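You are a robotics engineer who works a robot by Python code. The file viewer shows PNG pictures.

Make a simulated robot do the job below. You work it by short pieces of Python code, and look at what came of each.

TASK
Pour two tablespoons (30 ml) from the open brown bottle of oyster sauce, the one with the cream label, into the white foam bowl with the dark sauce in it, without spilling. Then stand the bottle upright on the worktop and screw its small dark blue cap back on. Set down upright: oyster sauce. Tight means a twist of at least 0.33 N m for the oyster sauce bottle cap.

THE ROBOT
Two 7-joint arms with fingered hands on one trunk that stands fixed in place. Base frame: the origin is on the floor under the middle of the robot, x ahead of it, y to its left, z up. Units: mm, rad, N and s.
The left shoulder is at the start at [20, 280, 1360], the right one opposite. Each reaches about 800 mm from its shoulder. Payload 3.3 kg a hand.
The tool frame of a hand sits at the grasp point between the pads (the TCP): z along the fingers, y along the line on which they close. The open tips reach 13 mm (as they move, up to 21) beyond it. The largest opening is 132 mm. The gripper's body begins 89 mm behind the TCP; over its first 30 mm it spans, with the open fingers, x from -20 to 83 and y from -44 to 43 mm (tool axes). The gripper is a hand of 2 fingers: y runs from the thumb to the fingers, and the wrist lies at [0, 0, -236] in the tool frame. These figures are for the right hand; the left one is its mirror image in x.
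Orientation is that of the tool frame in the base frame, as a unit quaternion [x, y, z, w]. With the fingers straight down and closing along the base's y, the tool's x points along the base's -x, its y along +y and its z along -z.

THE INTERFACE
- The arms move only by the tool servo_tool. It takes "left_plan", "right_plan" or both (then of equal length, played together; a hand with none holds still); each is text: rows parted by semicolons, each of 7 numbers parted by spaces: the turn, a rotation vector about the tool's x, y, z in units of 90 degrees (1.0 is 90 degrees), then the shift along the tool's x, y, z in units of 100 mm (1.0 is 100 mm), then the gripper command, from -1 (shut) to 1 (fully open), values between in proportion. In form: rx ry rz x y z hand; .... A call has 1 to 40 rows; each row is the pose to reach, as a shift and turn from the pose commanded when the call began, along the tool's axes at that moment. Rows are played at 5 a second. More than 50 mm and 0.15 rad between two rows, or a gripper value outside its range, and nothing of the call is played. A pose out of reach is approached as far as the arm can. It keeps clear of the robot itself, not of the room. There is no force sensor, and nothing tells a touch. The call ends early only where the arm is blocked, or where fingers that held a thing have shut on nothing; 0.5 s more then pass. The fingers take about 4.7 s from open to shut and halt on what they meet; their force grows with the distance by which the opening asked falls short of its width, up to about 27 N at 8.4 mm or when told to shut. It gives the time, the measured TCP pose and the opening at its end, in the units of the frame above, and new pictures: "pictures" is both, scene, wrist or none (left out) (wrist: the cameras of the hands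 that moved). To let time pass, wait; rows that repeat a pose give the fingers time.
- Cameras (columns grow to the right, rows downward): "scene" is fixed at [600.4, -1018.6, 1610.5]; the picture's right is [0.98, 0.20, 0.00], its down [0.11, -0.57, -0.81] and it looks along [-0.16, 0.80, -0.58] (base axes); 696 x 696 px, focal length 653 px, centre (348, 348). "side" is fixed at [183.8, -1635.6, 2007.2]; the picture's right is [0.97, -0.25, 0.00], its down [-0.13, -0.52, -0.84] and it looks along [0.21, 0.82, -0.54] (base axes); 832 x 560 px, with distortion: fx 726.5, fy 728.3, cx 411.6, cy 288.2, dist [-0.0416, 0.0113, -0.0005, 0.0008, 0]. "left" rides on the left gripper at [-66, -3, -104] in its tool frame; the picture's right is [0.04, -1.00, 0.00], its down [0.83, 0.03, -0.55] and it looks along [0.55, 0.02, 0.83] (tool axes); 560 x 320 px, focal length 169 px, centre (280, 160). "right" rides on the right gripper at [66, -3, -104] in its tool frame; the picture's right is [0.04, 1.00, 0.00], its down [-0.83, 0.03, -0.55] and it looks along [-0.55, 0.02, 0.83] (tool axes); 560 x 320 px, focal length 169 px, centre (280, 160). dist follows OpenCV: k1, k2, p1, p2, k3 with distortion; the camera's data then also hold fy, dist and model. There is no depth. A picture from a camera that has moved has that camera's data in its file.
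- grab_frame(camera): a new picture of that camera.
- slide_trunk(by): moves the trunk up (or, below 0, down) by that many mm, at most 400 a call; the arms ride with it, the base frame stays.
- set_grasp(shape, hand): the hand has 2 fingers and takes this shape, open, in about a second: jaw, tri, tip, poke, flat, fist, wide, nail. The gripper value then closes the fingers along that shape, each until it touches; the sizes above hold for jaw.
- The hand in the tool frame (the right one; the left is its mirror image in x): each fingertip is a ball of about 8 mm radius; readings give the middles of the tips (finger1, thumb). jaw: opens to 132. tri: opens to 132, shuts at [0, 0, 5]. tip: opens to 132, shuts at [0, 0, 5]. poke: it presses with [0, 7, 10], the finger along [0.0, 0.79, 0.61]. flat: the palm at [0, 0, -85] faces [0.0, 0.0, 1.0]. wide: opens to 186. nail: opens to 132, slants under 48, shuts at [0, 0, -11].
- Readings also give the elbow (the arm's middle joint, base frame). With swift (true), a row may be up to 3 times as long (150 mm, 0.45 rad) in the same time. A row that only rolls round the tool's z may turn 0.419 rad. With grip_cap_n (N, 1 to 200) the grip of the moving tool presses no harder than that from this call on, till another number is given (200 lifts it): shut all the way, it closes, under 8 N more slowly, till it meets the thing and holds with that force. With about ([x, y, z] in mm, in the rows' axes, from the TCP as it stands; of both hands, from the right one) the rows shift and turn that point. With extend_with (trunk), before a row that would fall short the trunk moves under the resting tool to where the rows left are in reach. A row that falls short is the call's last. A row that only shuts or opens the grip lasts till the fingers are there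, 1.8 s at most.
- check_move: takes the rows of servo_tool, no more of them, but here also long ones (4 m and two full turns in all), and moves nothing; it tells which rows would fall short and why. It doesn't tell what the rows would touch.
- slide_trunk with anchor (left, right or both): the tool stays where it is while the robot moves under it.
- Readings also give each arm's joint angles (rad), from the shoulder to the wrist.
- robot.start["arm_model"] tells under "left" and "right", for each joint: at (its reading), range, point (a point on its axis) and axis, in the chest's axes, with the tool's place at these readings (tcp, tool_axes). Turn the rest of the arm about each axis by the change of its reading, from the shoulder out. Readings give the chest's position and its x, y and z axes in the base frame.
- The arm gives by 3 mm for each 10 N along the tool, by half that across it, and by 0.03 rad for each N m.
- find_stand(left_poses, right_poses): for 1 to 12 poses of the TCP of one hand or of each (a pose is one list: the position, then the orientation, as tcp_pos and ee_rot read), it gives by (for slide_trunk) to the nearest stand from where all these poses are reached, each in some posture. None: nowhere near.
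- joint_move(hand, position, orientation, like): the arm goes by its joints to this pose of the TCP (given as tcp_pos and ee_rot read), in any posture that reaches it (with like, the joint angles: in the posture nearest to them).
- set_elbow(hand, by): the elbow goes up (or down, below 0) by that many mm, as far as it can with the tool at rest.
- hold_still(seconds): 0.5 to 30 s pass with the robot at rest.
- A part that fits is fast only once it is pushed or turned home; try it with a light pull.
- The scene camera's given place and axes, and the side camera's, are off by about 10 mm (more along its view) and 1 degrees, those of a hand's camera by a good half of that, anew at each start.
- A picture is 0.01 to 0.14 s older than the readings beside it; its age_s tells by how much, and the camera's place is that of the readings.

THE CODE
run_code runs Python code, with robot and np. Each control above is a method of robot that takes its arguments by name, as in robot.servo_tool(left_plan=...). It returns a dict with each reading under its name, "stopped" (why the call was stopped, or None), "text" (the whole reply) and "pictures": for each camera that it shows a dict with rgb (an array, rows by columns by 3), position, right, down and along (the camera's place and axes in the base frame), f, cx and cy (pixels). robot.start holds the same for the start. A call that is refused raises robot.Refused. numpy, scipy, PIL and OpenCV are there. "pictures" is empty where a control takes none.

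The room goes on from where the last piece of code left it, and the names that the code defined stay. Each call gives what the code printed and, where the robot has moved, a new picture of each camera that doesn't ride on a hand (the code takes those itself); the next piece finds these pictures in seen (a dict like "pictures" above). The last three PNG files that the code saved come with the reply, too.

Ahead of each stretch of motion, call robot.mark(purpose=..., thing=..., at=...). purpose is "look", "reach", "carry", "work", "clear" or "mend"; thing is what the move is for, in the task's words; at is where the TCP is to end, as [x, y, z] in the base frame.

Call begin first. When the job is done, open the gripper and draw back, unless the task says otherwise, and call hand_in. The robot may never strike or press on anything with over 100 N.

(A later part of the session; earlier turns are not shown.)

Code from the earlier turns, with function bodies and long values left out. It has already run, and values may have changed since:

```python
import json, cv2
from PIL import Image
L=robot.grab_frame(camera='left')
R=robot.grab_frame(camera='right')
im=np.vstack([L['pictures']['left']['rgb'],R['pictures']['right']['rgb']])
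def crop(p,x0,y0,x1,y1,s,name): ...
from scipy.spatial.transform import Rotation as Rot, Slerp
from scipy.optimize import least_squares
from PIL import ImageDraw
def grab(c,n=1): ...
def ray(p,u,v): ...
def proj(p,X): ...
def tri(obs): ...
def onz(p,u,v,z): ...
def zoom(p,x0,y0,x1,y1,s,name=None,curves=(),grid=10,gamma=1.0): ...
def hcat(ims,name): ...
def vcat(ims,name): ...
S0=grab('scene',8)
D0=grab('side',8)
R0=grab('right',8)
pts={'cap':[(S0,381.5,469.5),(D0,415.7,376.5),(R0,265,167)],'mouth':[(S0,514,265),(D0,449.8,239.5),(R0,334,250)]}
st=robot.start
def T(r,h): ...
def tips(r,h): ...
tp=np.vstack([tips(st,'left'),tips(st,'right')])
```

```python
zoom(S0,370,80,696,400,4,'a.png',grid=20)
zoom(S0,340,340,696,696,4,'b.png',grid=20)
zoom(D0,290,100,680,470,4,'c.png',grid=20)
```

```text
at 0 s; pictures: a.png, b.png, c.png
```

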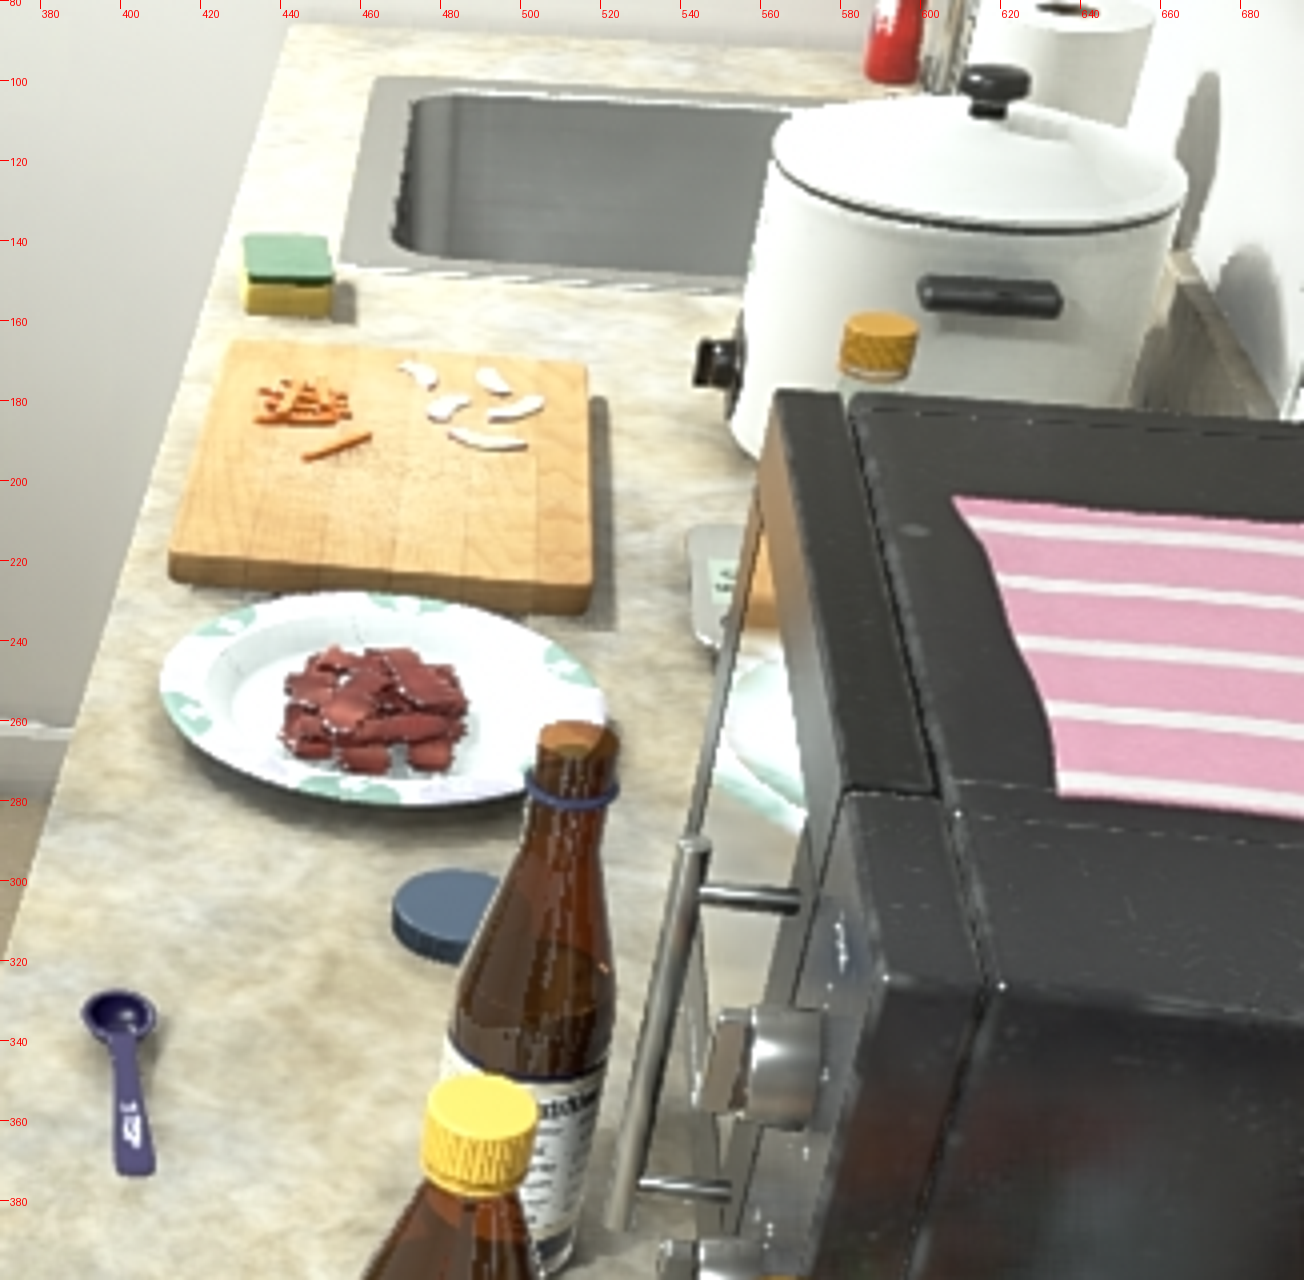

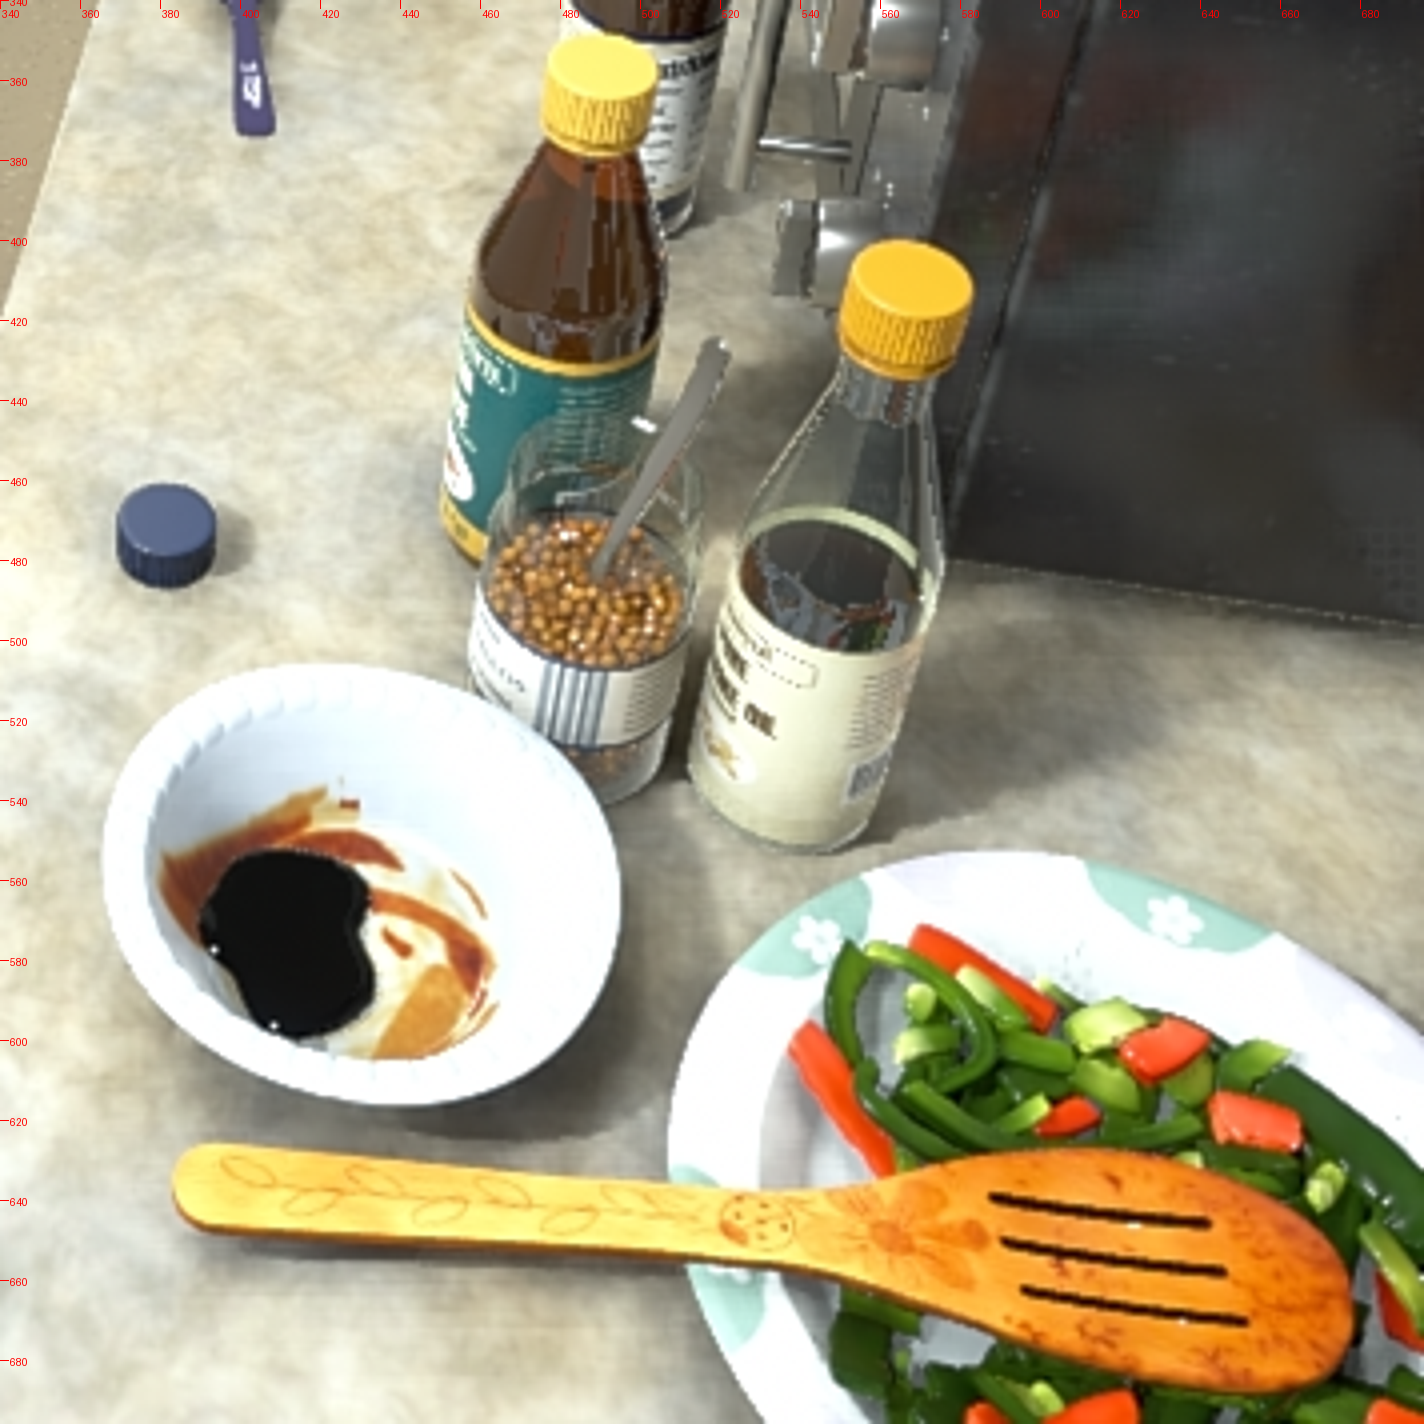

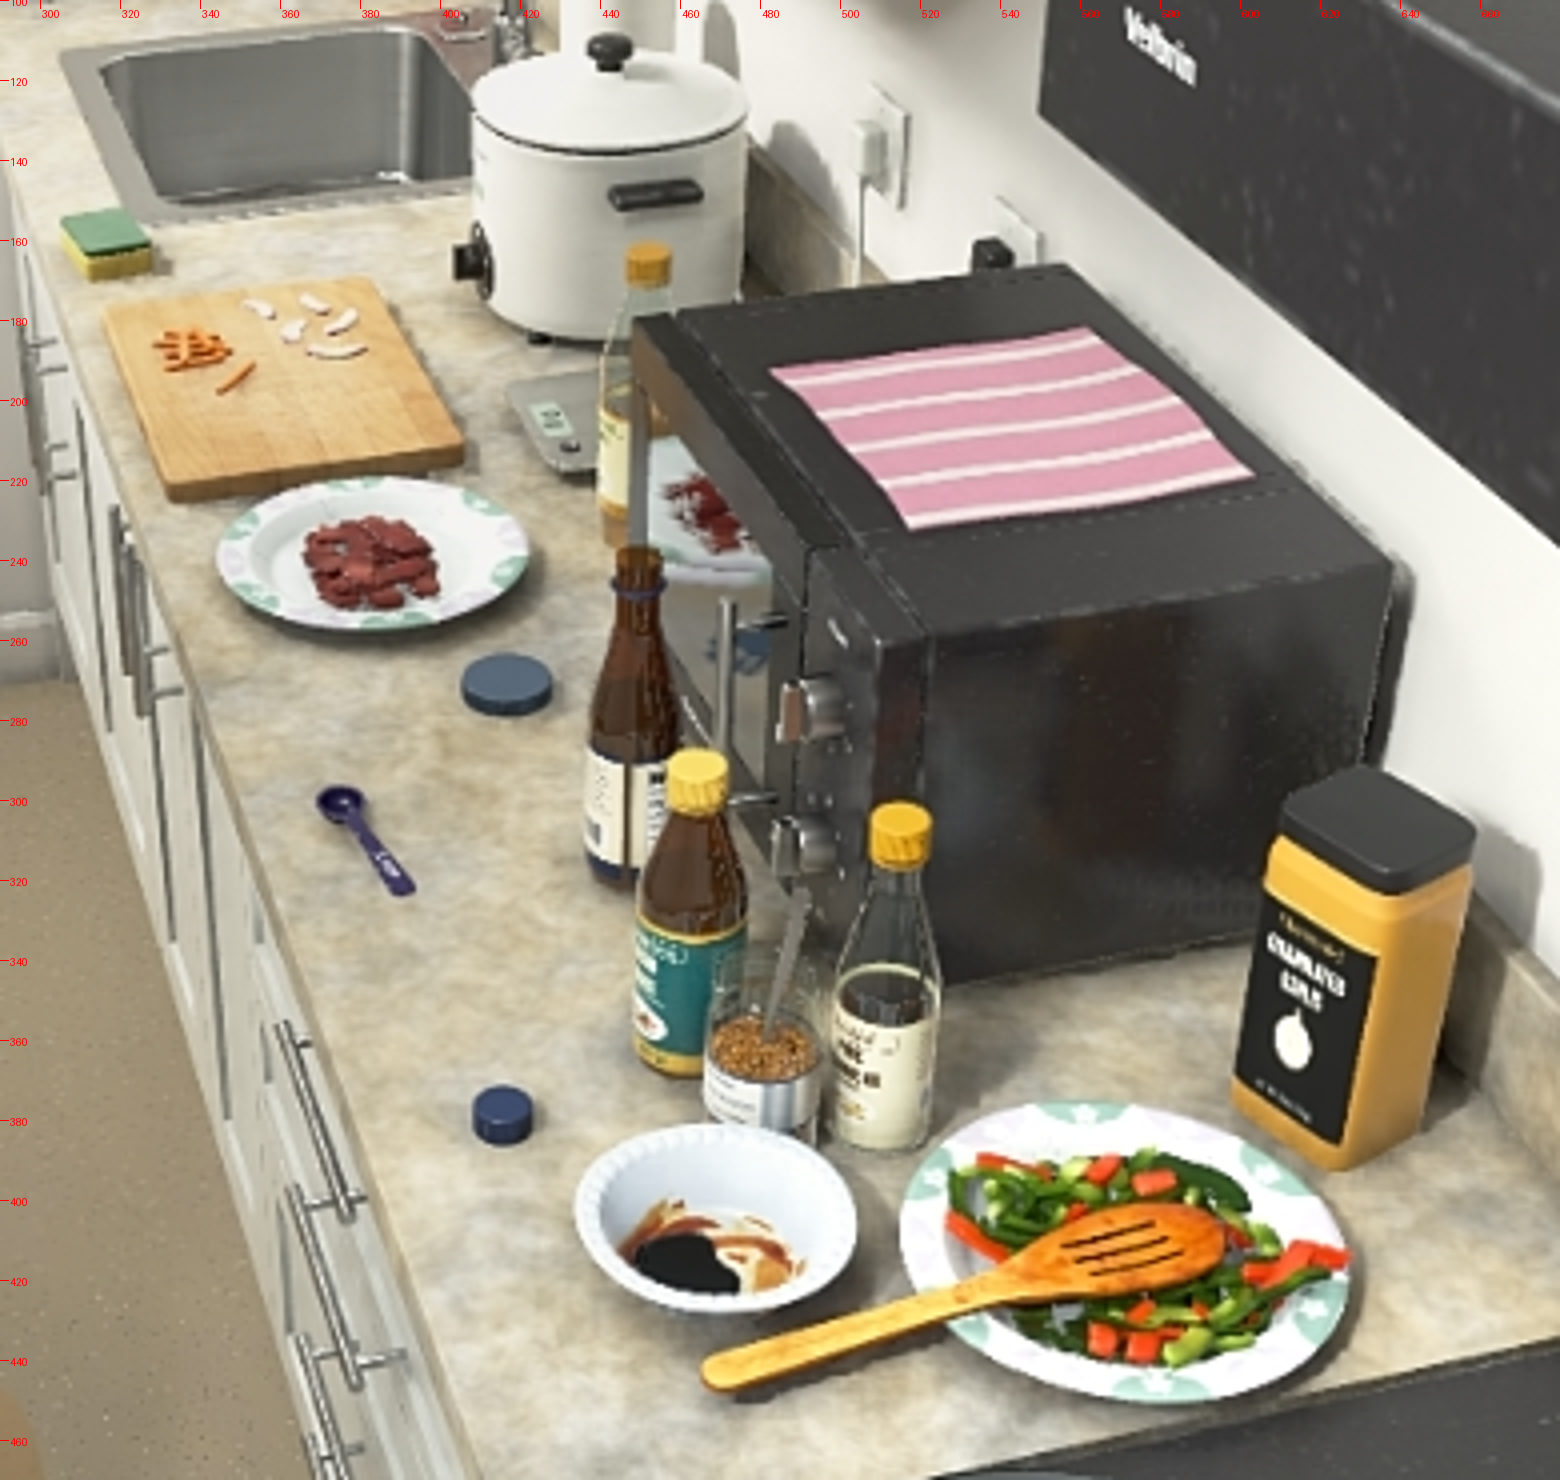

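```python
def zS(x,y): return (370+x/4,80+y/4)
def zS2(x,y): return (340+x/4,340+y/4)
def zD(x,y): return (290+x/4,100+y/4)
def zR(x,y): return (150+x/4,120+y/4)
def zR6(x,y): return (190+x/6,130+y/6)
S0['cam']='scene';D0['cam']='side';R0['cam']='right'
OBS={
'captop':[(S0,381.6,469.8),(D0,415.7,376.7),(R0,264.8,166.3)],
'mouth':[(S0,514.5,264.7),(D0,449.9,239.6),(R0,333.7,249.3)],
'fishcap':[(S0,490.5,356.5),(D0,464.4,291.3),(R0,272.1,235.3)],
'oilcap':[(S0,*zS2(911,279)),(D0,*zD(901,820)),(R0,*zR6(318,733))],
'vincap':[(S0,*zS(881,325)),(D0,*zD(649,251)),(R0,*zR(1176,624))],
'htop':[(S0,543.5,290.5),(D0,472,249.8),(R0,*zR6(745,742))],
'spoonend':[(S0,*zS(136,1173)),(D0,*zD(405,892)),(R0,*zR6(835,221))],
'towel1':[(S0,*zS(1058,795)),(D0,*zD(909,530)),(R0,*zR(616,657))],
'towel2':[(S0,*zS(951,495)),(D0,*zD(769,369))],
'towel3':[(D0,*zD(1255,476)),(R0,*zR(596,752))],
'knob':[(S0,*zS(995,80)),(D0,*zD(610,46)),(R0,*zR(1547,679))],
'carrot':[(S0,*zS(337,447)),(D0,*zD(237,378)),(R0,*zR(1479,254))],
'board1':[(S0,*zS(168,553)),(D0,*zD(168,486)),(R0,*zR(1372,170))],
'board2':[(S0,*zS(594,585)),(D0,*zD(465,444)),(R0,*zR(1210,357))],
'woodend':[(S0,*zS2(172,1187)),(D0,*zD(701,1372)),(R0,*zR6(55,260))],
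'slot':[(S0,*zS2(1114,1257)),(D0,*zD(1128,1246)),(R0,*zR6(160,525))],
'sink':[(S0,*zS(373,76)),(D0,*zD(59,49))],
'lid':[(S0,483.7,306.3),(D0,416.6,269.3)],
}
KN=[(S0,tp[0],285.5,54.3),(S0,tp[1],257,77.6),(S0,tp[2],178,153.8),(S0,tp[3],122,201.5),(D0,tp[1],278.6,162.7),(D0,tp[3],273.6,256.3),
    (R0,tp[2],372.3,162.7),(R0,tp[3],182.5,155.3)]
CAL={c:np.zeros(6) for c in ['scene','side','right','left']}
def cal(p,c=None):
    c=CAL[p['cam']] if c is None else c
    M=np.array([p['right'],p['down'],p['along']]).T
    M2=M@Rot.from_rotvec(c[3:]).as_matrix()
    q=dict(p);q['position']=np.array(p['position'])+M@c[:3];q['right'],q['down'],q['along']=M2.T;return q
def bundle(verbose=True):
    names=list(OBS);cams=list(CAL)
    x0=np.r_[np.concatenate([CAL[c] for c in cams]),np.concatenate([tri([(cal(p),u,v) for p,u,v in OBS[n]])[0] for n in names])]
    def res(x):
        C={c:x[6*i:6*i+6] for i,c in enumerate(cams)};r=[]
        for c in cams:
            k=1 if c in('scene','side') else .55
            r+=list(C[c][:3]/(np.array([6,6,10])*k))+list(C[c][3:]/(0.012*k))
        for i,n in enumerate(names):
            X=x[24+3*i:27+3*i]
            for p,u,v in OBS[n]: r+=list((proj(cal(p,C[p['cam']]),X)[0]-[u,v])/0.5)
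        for p,X,u,v in KN: r+=list((proj(cal(p,C[p['cam']]),X)[0]-[u,v])/(0.8 if p['cam'] in('scene','side') else 1.5))
        return np.array(r)
    s=least_squares(res,x0,loss='soft_l1',x_scale='jac')
    cov=np.linalg.inv(s.jac.T@s.jac);sd=np.sqrt(np.diag(cov))
    for i,c in enumerate(cams):
        CAL[c]=s.x[6*i:6*i+6]
        if verbose: print(c,CAL[c][:3],np.degrees(CAL[c][3:]))
    P={n:s.x[24+3*i:27+3*i] for i,n in enumerate(names)}
    if verbose:
        for i,n in enumerate(names): print(n,P[n],sd[24+3*i:27+3*i],np.array([np.linalg.norm(proj(cal(p),P[n])[0]-[u,v]) for p,u,v in OBS[n]]))
        print(np.array([proj(cal(p),X)[0]-[u,v] for p,X,u,v in KN]).T)
    return P
P=bundle()
```

```text
scene [-0.76  2.43 14.41] [-0.6  -0.04  0.21]
side [-3.13 -3.48 -2.57] [-0.61  0.33  1.06]
right [ 0.7  -4.28 -5.13] [ 0.13  0.02 -0.12]
left [-0. -0.  0.] [ 0.  0. -0.]
captop [ 518.44 -379.76  925.68] [2.77 2.19 2.92] [0.27 0.45 0.14]
mouth [ 670.09 -153.2  1141.75] [2.42 2.83 2.58] [0.31 0.3  0.33]
fishcap [ 643.58 -344.8  1115.51] [2.53 2.11 2.45] [0.06 0.12 0.08]
oilcap [ 727.18 -439.38 1124.76] [3.01 2.21 2.83] [0.1  0.29 0.11]
vincap [ 813.9   273.17 1149.2 ] [3.18 6.22 3.5 ] [0.14 0.38 0.12]
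htop [ 709.35 -206.52 1135.3 ] [2.65 2.77 2.69] [0.08 0.07 0.25]
spoonend [ 520.02 -141.18  911.96] [2.71 3.03 3.2 ] [0.16 0.41 0.17]
towel1 [ 812.61 -233.35 1180.74] [3.09 3.01 3.05] [0.16 0.2  0.38]
towel2 [ 805.57   -7.9  1183.63] [3.65 9.85 4.97] [0.01 0.01]
towel3 [1043.37 -226.07 1179.25] [4.59 3.91 4.25] [0.14 0.18]
knob [ 923.42  720.21 1146.26] [ 4.49 11.86  4.68] [0.06 0.12 0.03]
carrot [554.69 598.51 933.04] [ 3.19 11.27  5.55] [0.02 0.02 0.04]
board1 [465.85 429.57 929.06] [2.77 8.72 4.95] [0.16 0.37 0.14]
board2 [714.21 437.41 926.81] [3.65 8.72 5.03] [0.23 0.47 0.11]
woodend [ 557.63 -623.13  929.3 ] [3.15 2.31 3.17] [0.36 1.98 0.12]
slot [ 803.91 -597.92  934.33] [4.23 2.65 4.12] [0.27 1.78 0.33]
sink [ 530.51 1515.47  915.18] [ 4.97 32.14 10.52] [0.38 0.65]
lid [644.91  65.24 931.61] [3.13 9.13 6.04] [0.08 0.12]
[[ 0.21  0.42 -0.84 -0.14  0.24 -0.12 -0.02  0.33]
 [-0.    0.34  0.04 -0.22  0.2  -0.65 -0.98  0.3 ]]
at 0 s; pictures: none, as the robot has not moved
```

```python
def circ(c,r,n=60,ax=None):
    t=np.linspace(0,2*np.pi,n,endpoint=False);q=np.c_[np.cos(t),np.sin(t),0*t]*r
    if ax is not None:q=ax.apply(q)
    return np.array(c)+q
Sc,Dc,Rc=cal(S0),cal(D0),cal(R0)
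def axis_dist(p,u,v,xy):
    o,d=ray(p,u,v);t=-(o[:2]-xy)@d[:2]/(d[:2]@d[:2]);X=o+t*d
    return np.cross(d[:2]/np.linalg.norm(d[:2]),X[:2]-xy) if False else (d[0]*(X[1]-xy[1])-d[1]*(X[0]-xy[0]))/np.linalg.norm(d[:2]),X[2]
bxy=P['mouth'][:2]
for (x,y) in [(277,100),(419,108),(253,168),(419,190),(262,230),(396,240),(250,290),(386,295),(213,355),(396,380),(160,470),(410,480),(134,540),(413,560),(120,615),(402,660),(105,685),(380,790),(348,985)]:
    print('S',np.array(axis_dist(Sc,465+x/7,250+y/7,bxy)))
for (x,y) in [(972,145),(1087,148),(970,280),(1082,290),(940,385),(1105,390),(908,500),(1130,500),(897,610),(1137,600),(888,750),(890,870)]:
    print('D',np.array(axis_dist(Dc,410+(x-630)/10,225+y/10,bxy)))
def fitcirc(obs,x0,fix=None):
    def res(x):
        r=[]
        for p,uv in obs:
            for u,v in uv: r.append(np.linalg.norm(onz(p,u,v,x[2])[:2]-x[:2])-x[3])
        if fix is not None: r.append((x[2]-fix)*10)
        return r
    s=least_squares(res,x0);return s.x,np.std(s.fun)
rimS=[(355+x/5,450+y/5) for x,y in [(52,520),(330,279),(702,570),(420,832),(110,370),(200,300),(520,320),(640,420),(650,725),(200,768),(100,665)]]
rimD=[(400+(x-750)/7,360+y/7) for x,y in [(985,295),(1240,146),(1480,315),(1240,477),(1050,192),(1420,205),(1050,415),(1420,425)]]
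rimR=[zR6(x,y) for x,y in [(90,315),(205,239),(335,350),(245,420),(300,280),(125,260)]]
print(fitcirc([(Sc,rimS),(Dc,rimD),(Rc,rimR)],[590,-520,955,75]))
cs=[circ([*bxy,z],r) for z,r in [(1142,13),(1123,16),(1050,27),(1020,29),(915,29),(908,26)]]
hcat([zoom(Sc,465,250,555,410,7,None,cs,gamma=.6),zoom(Dc,410,225,490,335,10,None,cs,gamma=.6)],'a.png')
print(onz(Sc,340,420,908),onz(Sc,372,318,908),onz(Rc,300,145.3,908))
```

```text
S [  13.96 1140.93]
S [ -14.23 1143.3 ]
S [  16.64 1124.57]
S [ -17.11 1124.61]
S [  12.88 1110.22]
S [ -14.33 1112.19]
S [  13.39 1095.49]
S [ -14.28 1098.84]
S [  18.92 1078.5 ]
S [ -19.37 1078.78]
S [  26.39 1047.94]
S [ -25.96 1054.76]
S [  29.74 1028.97]
S [ -29.67 1034.75]
S [  30.41 1008.58]
S [ -31.33 1008.36]
S [ 31.48 989.04]
S [-31.93 972.41]
S [-33.1  915.62]
D [  13.54 1141.33]
D [ -14.62 1140.99]
D [  13.58 1103.17]
D [ -14.2  1100.83]
D [  20.73 1072.82]
D [ -20.52 1072.17]
D [  28.49 1038.99]
D [ -27.52 1040.11]
D [  31.06 1005.99]
D [ -30.01 1010.3 ]
D [ 33.12 963.04]
D [ 32.38 925.34]
(array([ 597.68, -525.64,  949.16,   75.58]), np.float64(0.9519332103423515))
[ 436.66 -271.71  908.  ] [438.3   20.57 908.  ] [ 436.57 -259.12  908.  ]
at 0 s; pictures: a.png
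```

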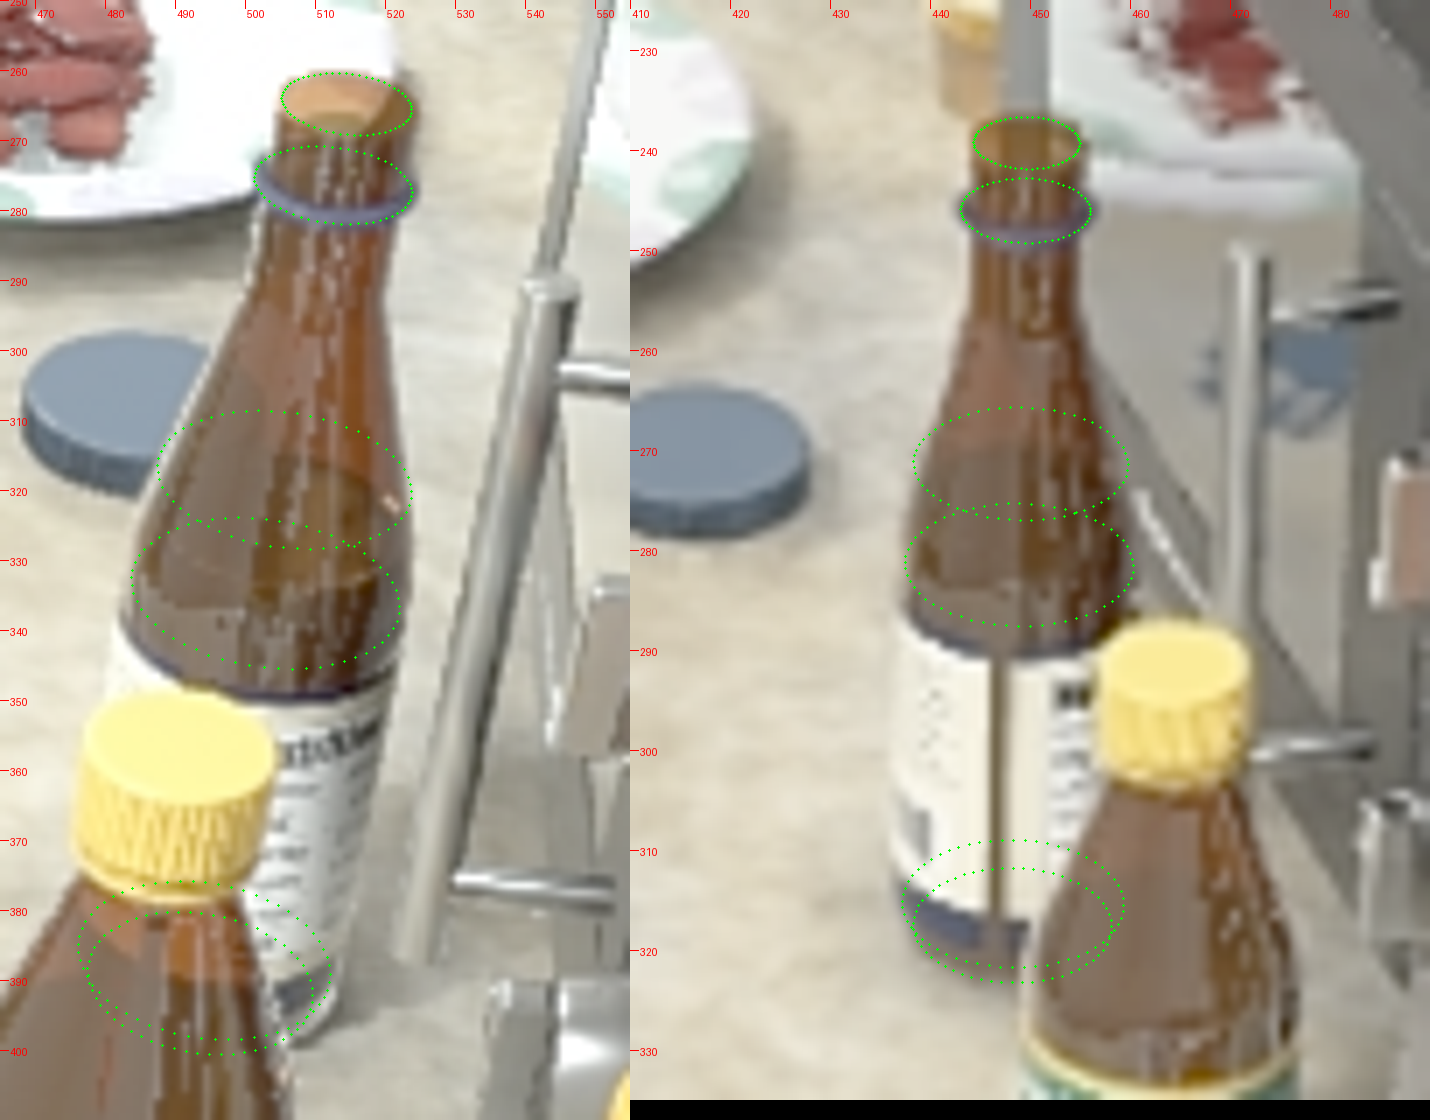

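```python
AM=robot.start['arm_model']
def fk(h,q,chest=np.array([3.2,-2.5,1358.3]),CA=np.array(st['chest axes']).T):
    m=AM[h];Rr=np.eye(3);t=np.zeros(3);pts=[]
    for i in range(7):
        a=np.array(m['axis'][i]);a/=np.linalg.norm(a);p=np.array(m['point'][i])
        pts.append(Rr@p+t)
        Ri=cv2.Rodrigues(a*(q[i]-m['at'][i]))[0]
        t=Rr@(p-Ri@p)+t;Rr=Rr@Ri
    return chest+CA@(Rr@np.array(m['tcp'])+t),CA@Rr@np.array(m['tool_axes']).T,chest+np.array(pts)@CA.T
def ik(h,p,Rt,q0,dz=0,w=0.5):
    rg=np.array(AM[h]['range']);ch=np.array([3.2,-2.5,1358.3+dz]);Rm=Rt.as_matrix()
    def res(q):
        a,b,_=fk(h,q,ch)
        return np.r_[a-p,200*Rot.from_matrix(b@Rm.T).as_rotvec(),w*(q-q0),0.3*((q-rg.mean(1))/(np.ptp(rg,axis=1)/2))**3]
    s=least_squares(res,np.clip(q0,rg[:,0]+.03,rg[:,1]-.03),bounds=(rg[:,0]+.02,rg[:,1]-.02),max_nfev=60)
    return s.x,np.linalg.norm(s.fun[:6]),fk(h,s.x,ch)[2]
def side(yaw,pitch,xup=True):
    y,p=np.radians([yaw,pitch]);z=np.array([np.cos(y)*np.cos(p),np.sin(y)*np.cos(p),-np.sin(p)])
    x=np.array([np.cos(y)*np.sin(p),np.sin(y)*np.sin(p),np.cos(p)])*(1 if xup else -1)
    return Rot.from_matrix(np.c_[x,np.cross(z,x),z])
def down(yaw): return Rot.from_euler('z',yaw,degrees=True)*Rot.from_quat([0,1,0,0])
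qR=np.array(st['right_joint angles']);qL=np.array(st['left_joint angles'])
print(fk('right',qR)[0],fk('left',qL)[0])
ZT=908.5
prof=np.array([(0,29),(5,32.5),(55,32.5),(80,31.7),(100,30.8),(122,29.7),(131,28),(143,26),(164,20.6),(170,19),(190,13.9),(233.5,13.9)])
def mkvox(wall=2.5,floor=4,prof=prof):
    hs=np.arange(floor+.25,prof[-1,0],.5);return hs,np.interp(hs,prof[:,0],prof[:,1])-wall
def vol(th,c,vx):
    # volume below the plane h*cos - s*sin = c  (s: toward the pouring side)
    hs,rs=vx;t=np.radians(max(th,1e-3));s0=np.clip((hs*np.cos(t)-c)/np.sin(t)/rs,-1,1)
    return np.sum(rs**2*(np.arccos(s0)-s0*np.sqrt(1-s0**2)))*.5/1000
def vkeep(th,vx):
    t=np.radians(th);return vol(th,233.5*np.cos(t)-vx[1][-1]*np.sin(t),vx)
vx=mkvox();print('V0',vol(0,126,vx),vol(0,113,vx),vol(0,240,vx))
print([(th,round(vkeep(th,vx))) for th in range(56,94,2)])
rng=np.random.default_rng(0)
def sols(h,p,Rt,dz,n=12):
    rg=np.array(AM[h]['range']);out=[]
    for i in range(n):
        q,e,pts=ik(h,np.array(p,float),Rt,rng.uniform(rg[:,0],rg[:,1]),dz,w=0.0)
        if e<1 and not any(np.abs(q-o[0]).max()<.3 for o in out): out.append((q,pts[3]))
    return out
for dz in (-100,-200):
    print('dz',dz)
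    for nm,h,p,Rt in [('grasp up',"right",[675,-153,990],side(0,10)),('grasp dn',"right",[675,-153,990],side(0,20,False)),('cap','right',[518,-380,920],down(0)),('screw','right',[490,-220,1135],down(0)),('hold','left',[490,-220,980],side(-45,15,False))]:
        for q,e in sols(h,p,Rt,dz,8): print(nm,q,e)
```

```text
[ 230.13 -335.65 1320.4 ] [ 281.22  -10.47 1370.81]
V0 327.1610324512156 296.8533317339101 424.8715625665267
[(56, 418), (58, 417), (60, 417), (62, 416), (64, 415), (66, 414), (68, 413), (70, 410), (72, 404), (74, 396), (76, 382), (78, 362), (80, 331), (82, 289), (84, 242), (86, 193), (88, 144), (90, 98), (92, 56)]
dz -100
grasp up [ 1.37  0.22 -2.2   1.17  0.28 -0.99 -2.76] [ 300.43 -321.39 1184.38]
grasp dn [ 1.    0.3  -1.35  1.23  0.24 -0.88 -0.4 ] [ 264.23 -340.74 1108.89]
cap [1.65 0.1  2.35 0.61 1.12 0.68 2.3 ] [ 309.15 -328.46 1261.96]
cap [ 0.88  0.15  0.14  1.01 -0.04 -1.9  -1.74] [ 259.38 -328.13 1097.03]
cap [ 1.65  0.3  -2.38  0.61 -1.12  0.68  0.44] [ 305.45 -346.97 1261.56]
cap [ 1.13  0.27  0.28  0.49 -1.2  -1.72 -0.73] [ 283.74 -364.41 1162.85]
screw [ 2.25  0.01 -2.54  1.02 -1.13  1.05  0.9 ] [ 261.92 -267.9  1424.06]
screw [ 2.17 -0.2   2.55  0.82  1.44  0.97  2.77] [ 271.95 -237.23 1402.48]
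hold [ 0.57 -0.32 -1.02  1.1   0.14 -0.41  1.89] [ 177.95  165.41 1040.82]
hold [ 1.34 -0.32 -2.22  1.09  0.23 -0.67 -2.86] [ 278.27  166.54 1179.67]
dz -200
grasp up [ 1.69  0.27 -2.19  1.43 -0.18 -1.04 -2.39] [ 307.49 -334.63 1177.42]
grasp up [ 0.78  0.16 -0.86  1.4   0.53 -0.8   1.99] [ 238.45 -306.09  965.61]
grasp up [ 0.65 -0.04 -0.53  1.41  0.49 -0.68  1.62] [ 214.87 -253.37  942.11]
grasp dn [ 1.59  0.35 -1.8   1.41 -0.48 -0.93  0.62] [ 303.89 -353.37 1157.61]
grasp dn [ 1.32  0.39 -1.42  1.42 -0.3  -1.03  0.12] [ 292.53 -366.43 1094.1 ]
grasp dn [ 1.14  0.37 -1.19  1.43 -0.12 -1.06 -0.25] [ 280.7  -360.08 1051.55]
grasp dn [ 0.81  0.09 -0.69  1.42  0.37 -1.   -1.21] [ 245.66 -289.55  972.49]
cap [1.94 0.08 2.48 0.83 1.05 0.89 2.16] [ 298.24 -320.84 1241.99]
cap [ 1.89  0.27 -2.52  0.69 -1.23  0.85  0.41] [ 298.22 -343.46 1226.47]
hold [ 0.76 -0.27 -1.06  1.35  0.06 -0.74  2.09] [218.33 177.61 969.45]
hold [ 1.62 -0.25 -2.04  1.35 -0.05 -0.74 -2.68] [ 296.48  182.63 1159.05]
hold [ 1.01 -0.17 -1.35  1.35  0.03 -0.75  2.55] [ 262.51  202.25 1014.19]
at 0 s; pictures: none, as the robot has not moved
```

```python
def totool(r,h,X):
    p,Rr=T(r,h);return Rr.inv().apply(X-p)
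def onplane(p,u,v,X0,n):
    o,d=ray(p,u,v);return o+d*((X0-o)@n)/(d@n)
pR,RR=T(st,'right');ex=RR.apply([1,0,0])
for (u,v,x) in [(384.5,169,9),(395,205,11),(170,161,9),(161,195,11),(366,300,8),(180,298,8)]:
    print(totool(st,'right',onplane(Rc,u,v,pR+ex*x,ex)))
CMD={h:T(st,h) for h in('left','right')};GRIP={'left':1.,'right':1.}
def rows(h,poses,base=None):
    p0,R0_=base or CMD[h];out=[]
    for p,Rr,g in poses:
        rv=(R0_.inv()*Rr).as_rotvec()/(np.pi/2);s=R0_.inv().apply(np.array(p)-p0)/100
        out.append(' '.join('%.5f'%x for x in (*rv,*s,g)))
    return ';'.join(out)
def gw(w): return float(np.clip(2*w/132-1,-1,1))
def tiltR(az,th):
    a=np.radians(az);return Rot.from_rotvec(np.radians(th)*np.array([-np.sin(a),np.cos(a),0]))
HG=84;PIT=15
def pourpose(lip,yaw,th,pit=PIT):
    Tt=tiltR(yaw-90,th);a=np.radians(yaw-90)
    off=np.array([13*np.cos(a),13*np.sin(a),233.5-HG])
    Rt=Tt*side(yaw,pit)
    return np.array(lip)-Tt.apply(off)+Rt.apply([0,0,8]),Rt
def simpath(h,way,q,dz,n=8,verbose=True):
    for (nm,p1,R1),(nm2,p2,R2) in zip(way[:-1],way[1:]):
        sl=Slerp([0,1],Rot.concatenate([R1,R2]));em=0
        for s in np.linspace(0,1,n+1)[1:]:
            q,e,pts=ik(h,np.array(p1)*(1-s)+np.array(p2)*s,sl(s),q,dz,w=1.0);em=max(em,e)
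        if verbose:print(nm2,np.array(p2),q,'err %.1f'%em,'elbow',pts[3],'wrist',pts[5])
    return q
for dz in(-150,-200):
  print(dz)
  way=[('s',pR+[0,0,dz],RR),('m',[400,-260,1100],side(0,55)*Rot.from_euler('z',90,degrees=True)),('pre',[580,-153,1015],side(0,PIT)),('g',[678,-153,990],side(0,PIT)),('b',[540,-230,1030],side(10,PIT)),
     ('p0',*pourpose([595,-518,1025],25,40)),('p',*pourpose([595,-518,1010],25,85)),('b',[520,-330,1030],side(20,PIT)),('set',[505,-220,990],side(20,PIT)),('back',[440,-245,1010],side(20,PIT+5)),('overcap',[500,-370,1000],down(180)),('cap',[518,-380,922],down(180)),('up',[500,-300,1170],down(195)),('screw',[495,-220,1137],down(215))]
  simpath('right',way,qR,dz)
print(robot.find_stand(right_poses=[list(w[1])+list(w[2].as_quat()) for w in way[2:]])['text'])
print(robot.find_stand(right_poses=[list(way[-1][1])+list(way[-1][2].as_quat())],left_poses=[[500,-225,985]+list(side(-45,20).as_quat())])['text'])
```

```text
[  9.    68.72 -16.12]
[ 11.    56.01 -48.88]
[  9.   -70.34 -15.42]
[ 11.   -57.08 -46.94]
[  8.    27.04 -85.5 ]
[  8.   -29.94 -85.78]
-150
m [ 400 -260 1100] [-0.48  2.51  0.91  2.39 -1.05  0.01  0.06] err 0.0 elbow [ 151.82 -433.31 1421.24] wrist [ 264.5  -260.07 1293.6 ]
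pre [ 580 -153 1015] [-1.13  2.55  0.74  2.05 -0.12 -0.94 -2.36] err 67.9 elbow [ 257.44 -428.12 1296.64] wrist [ 347.44 -237.87 1127.6 ]
g [ 678 -153  990] [-1.13  2.55  0.71  1.78 -0.06 -0.61 -2.4 ] err 116.2 elbow [ 257.35 -428.66 1295.97] wrist [ 411.2  -270.73 1139.7 ]
b [ 540 -230 1030] [-1.13  2.55  0.37  2.14  0.62 -1.06 -2.87] err 98.7 elbow [ 255.23 -435.5  1289.52] wrist [ 316.56 -271.13 1096.9 ]
p0 [ 556.62 -417.41  917.25] [-1.13  2.17  0.03  1.56  0.75  0.06 -2.21] err 68.3 elbow [ 181.4  -520.81 1253.01] wrist [ 344.01 -516.14 1055.17]
p [ 537.71 -376.86 1009.74] [-1.13  2.12  0.05  1.58  1.01  0.16 -1.47] err 63.8 elbow [ 171.73 -527.77 1248.53] wrist [ 337.82 -512.98 1068.97]
b [ 520 -330 1030] [-1.    2.52 -0.26  2.02  1.18 -0.53 -2.98] err 27.8 elbow [ 230.83 -457.1  1309.93] wrist [ 305.53 -407.98 1091.27]
set [ 505 -220  990] [-1.13  2.55  0.19  2.15  0.81 -0.81 -2.98] err 22.6 elbow [ 253.35 -439.52 1287.12] wrist [ 304.46 -300.48 1080.82]
back [ 440 -245 1010] [-1.13  2.01  0.66  2.46  0.07 -0.87 -2.98] err 27.2 elbow [ 156.94 -536.28 1248.12] wrist [ 244.64 -312.06 1125.38]
overcap [ 500 -370 1000] [-1.13  2.55  1.05  1.17 -1.37  0.41 -2.59] err 22.8 elbow [ 257.33 -423.58 1304.16] wrist [ 466.62 -379.83 1234.41]
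cap [ 518 -380  922] [-1.13  2.55  0.69  1.3  -0.9   0.45 -2.39] err 36.1 elbow [ 257.29 -428.99 1295.57] wrist [ 466.19 -396.83 1162.27]
up [ 500 -300 1170] [-0.78  2.55  1.12  1.35 -1.45  0.56 -2.68] err 67.2 elbow [ 209.37 -422.82 1381.36] wrist [ 414.69 -343.21 1377.58]
screw [ 495 -220 1137] [-0.96  2.55  1.38  1.5  -1.45  0.43 -2.8 ] err 74.8 elbow [ 233.4  -420.92 1352.48] wrist [ 410.78 -290.53 1345.98]
-200
m [ 400 -260 1100] [-0.36  2.51  0.94  2.29 -1.08  0.2  -0.01] err 0.0 elbow [ 124.51 -433.93 1385.46] wrist [ 264.5  -260.07 1293.6 ]
pre [ 580 -153 1015] [-1.13  2.55  0.87  2.05 -0.28 -1.   -2.29] err 49.6 elbow [ 257.61 -425.98 1249.7 ] wrist [ 347.98 -223.28 1098.97]
g [ 678 -153  990] [-1.13  2.55  0.8   1.77 -0.13 -0.64 -2.41] err 93.7 elbow [ 257.56 -427.08 1248.06] wrist [ 416.32 -258.69 1109.13]
b [ 540 -230 1030] [-1.03  2.4   0.59  2.21  0.18 -1.04 -2.69] err 76.0 elbow [ 226.57 -465.24 1253.93] wrist [ 315.22 -269.53 1091.24]
p0 [ 556.62 -417.41  917.25] [-1.13  2.15  0.04  1.5   0.83  0.12 -2.17] err 40.1 elbow [ 177.91 -523.4  1201.4 ] wrist [ 350.17 -527.05 1016.39]
p [ 537.71 -376.86 1009.74] [-1.13  2.13  0.06  1.51  1.1   0.2  -1.38] err 36.2 elbow [ 173.52 -526.52 1199.39] wrist [ 348.13 -521.7  1034.34]
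b [ 520 -330 1030] [-0.72  2.34 -0.16  2.12  0.81 -0.45 -2.94] err 3.0 elbow [ 173.63 -491.94 1291.11] wrist [ 305.5  -407.97 1091.24]
set [ 505 -220  990] [-1.    2.55  0.16  2.24  0.81 -0.85 -2.98] err 10.8 elbow [ 240.9  -440.19 1266.41] wrist [ 297.39 -297.05 1064.47]
back [ 440 -245 1010] [-1.13  1.88  0.83  2.49 -0.07 -0.8  -2.98] err 12.7 elbow [ 126.52 -551.62 1187.58] wrist [ 241.66 -323.52 1099.67]
overcap [ 500 -370 1000] [-1.04  2.55  1.07  1.16 -1.45  0.45 -2.63] err 29.3 elbow [ 247.25 -423.41 1276.4 ] wrist [ 458.38 -382.34 1229.  ]
cap [ 518 -380  922] [-1.13  2.55  0.9   1.19 -1.18  0.45 -2.54] err 31.0 elbow [ 257.61 -425.64 1250.26] wrist [ 472.27 -392.75 1157.28]
up [ 500 -300 1170] [-0.67  2.55  1.09  1.34 -1.45  0.62 -2.69] err 82.4 elbow [ 190.22 -423.15 1350.02] wrist [ 397.28 -349.6  1364.91]
screw [ 495 -220 1137] [-0.84  2.55  1.35  1.47 -1.45  0.51 -2.81] err 86.4 elbow [ 215.81 -421.09 1325.51] wrist [ 397.65 -297.23 1335.49]
by: None
by: None
at 0 s; pictures: scene, side
```

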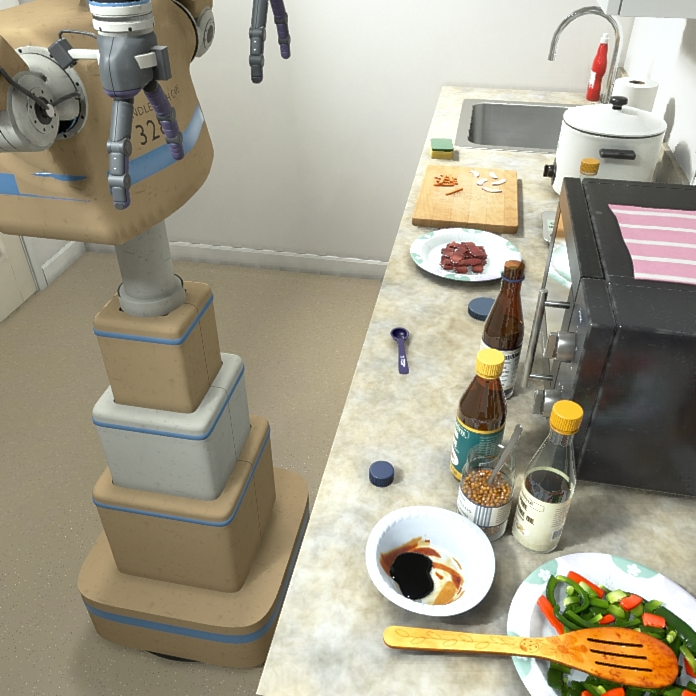

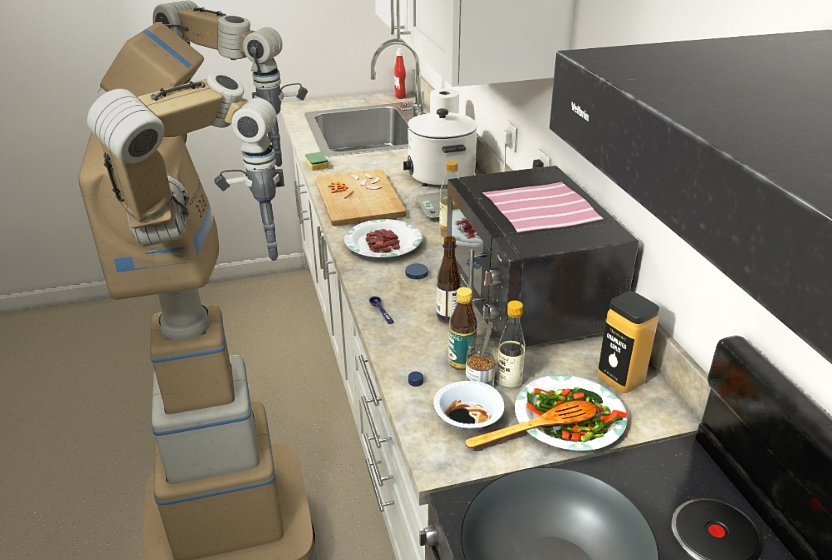

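```python
def pose7(p,Rr): return [float(x) for x in list(p)+list(Rr.as_quat())]
def fs(h,*ps): return robot.find_stand(**{h+'_poses':[pose7(*p) for p in ps]}).get('by')
for w in way[2:]: print(w[0],fs('right',w[1:]))
for xy in [(480,-200),(480,-150),(500,-200),(490,-100),(480,-250),(520,-250)]:
    print(xy,'R',[fs('right',([*xy,1137],down(y))) for y in (0,90,180,270)],'L',[fs('left',([*xy,985],side(y,pt,u))) for y,pt,u in [(-45,20,True),(-45,20,False),(-60,15,True),(-60,15,False),(-75,15,True)]])
```

```text
pre 0.0
g -200.0
b 0.0
p0 -300.0
p -200.0
b 0.0
set 0.0
back 0.0
overcap -100.0
cap -200.0
up 0.0
screw None
(480, -200) R [0.0, 0.0, 0.0, 0.0] L [-200.0, -200.0, -300.0, -300.0, -300.0]
(480, -150) R [0.0, 0.0, 0.0, 0.0] L [-100.0, -100.0, -200.0, -200.0, -300.0]
(500, -200) R [0.0, 0.0, 0.0, 0.0] L [-300.0, -300.0, -300.0, -300.0, -300.0]
(490, -100) R [0.0, 0.0, 0.0, 0.0] L [-100.0, -100.0, -100.0, -100.0, -200.0]
(480, -250) R [0.0, 0.0, 0.0, 0.0] L [-200.0, None, -300.0, -300.0, -300.0]
(520, -250) R [0.0, 0.0, 0.0, 0.0] L [None, None, -300.0, -300.0, -300.0]
at 0 s; pictures: scene, side
```

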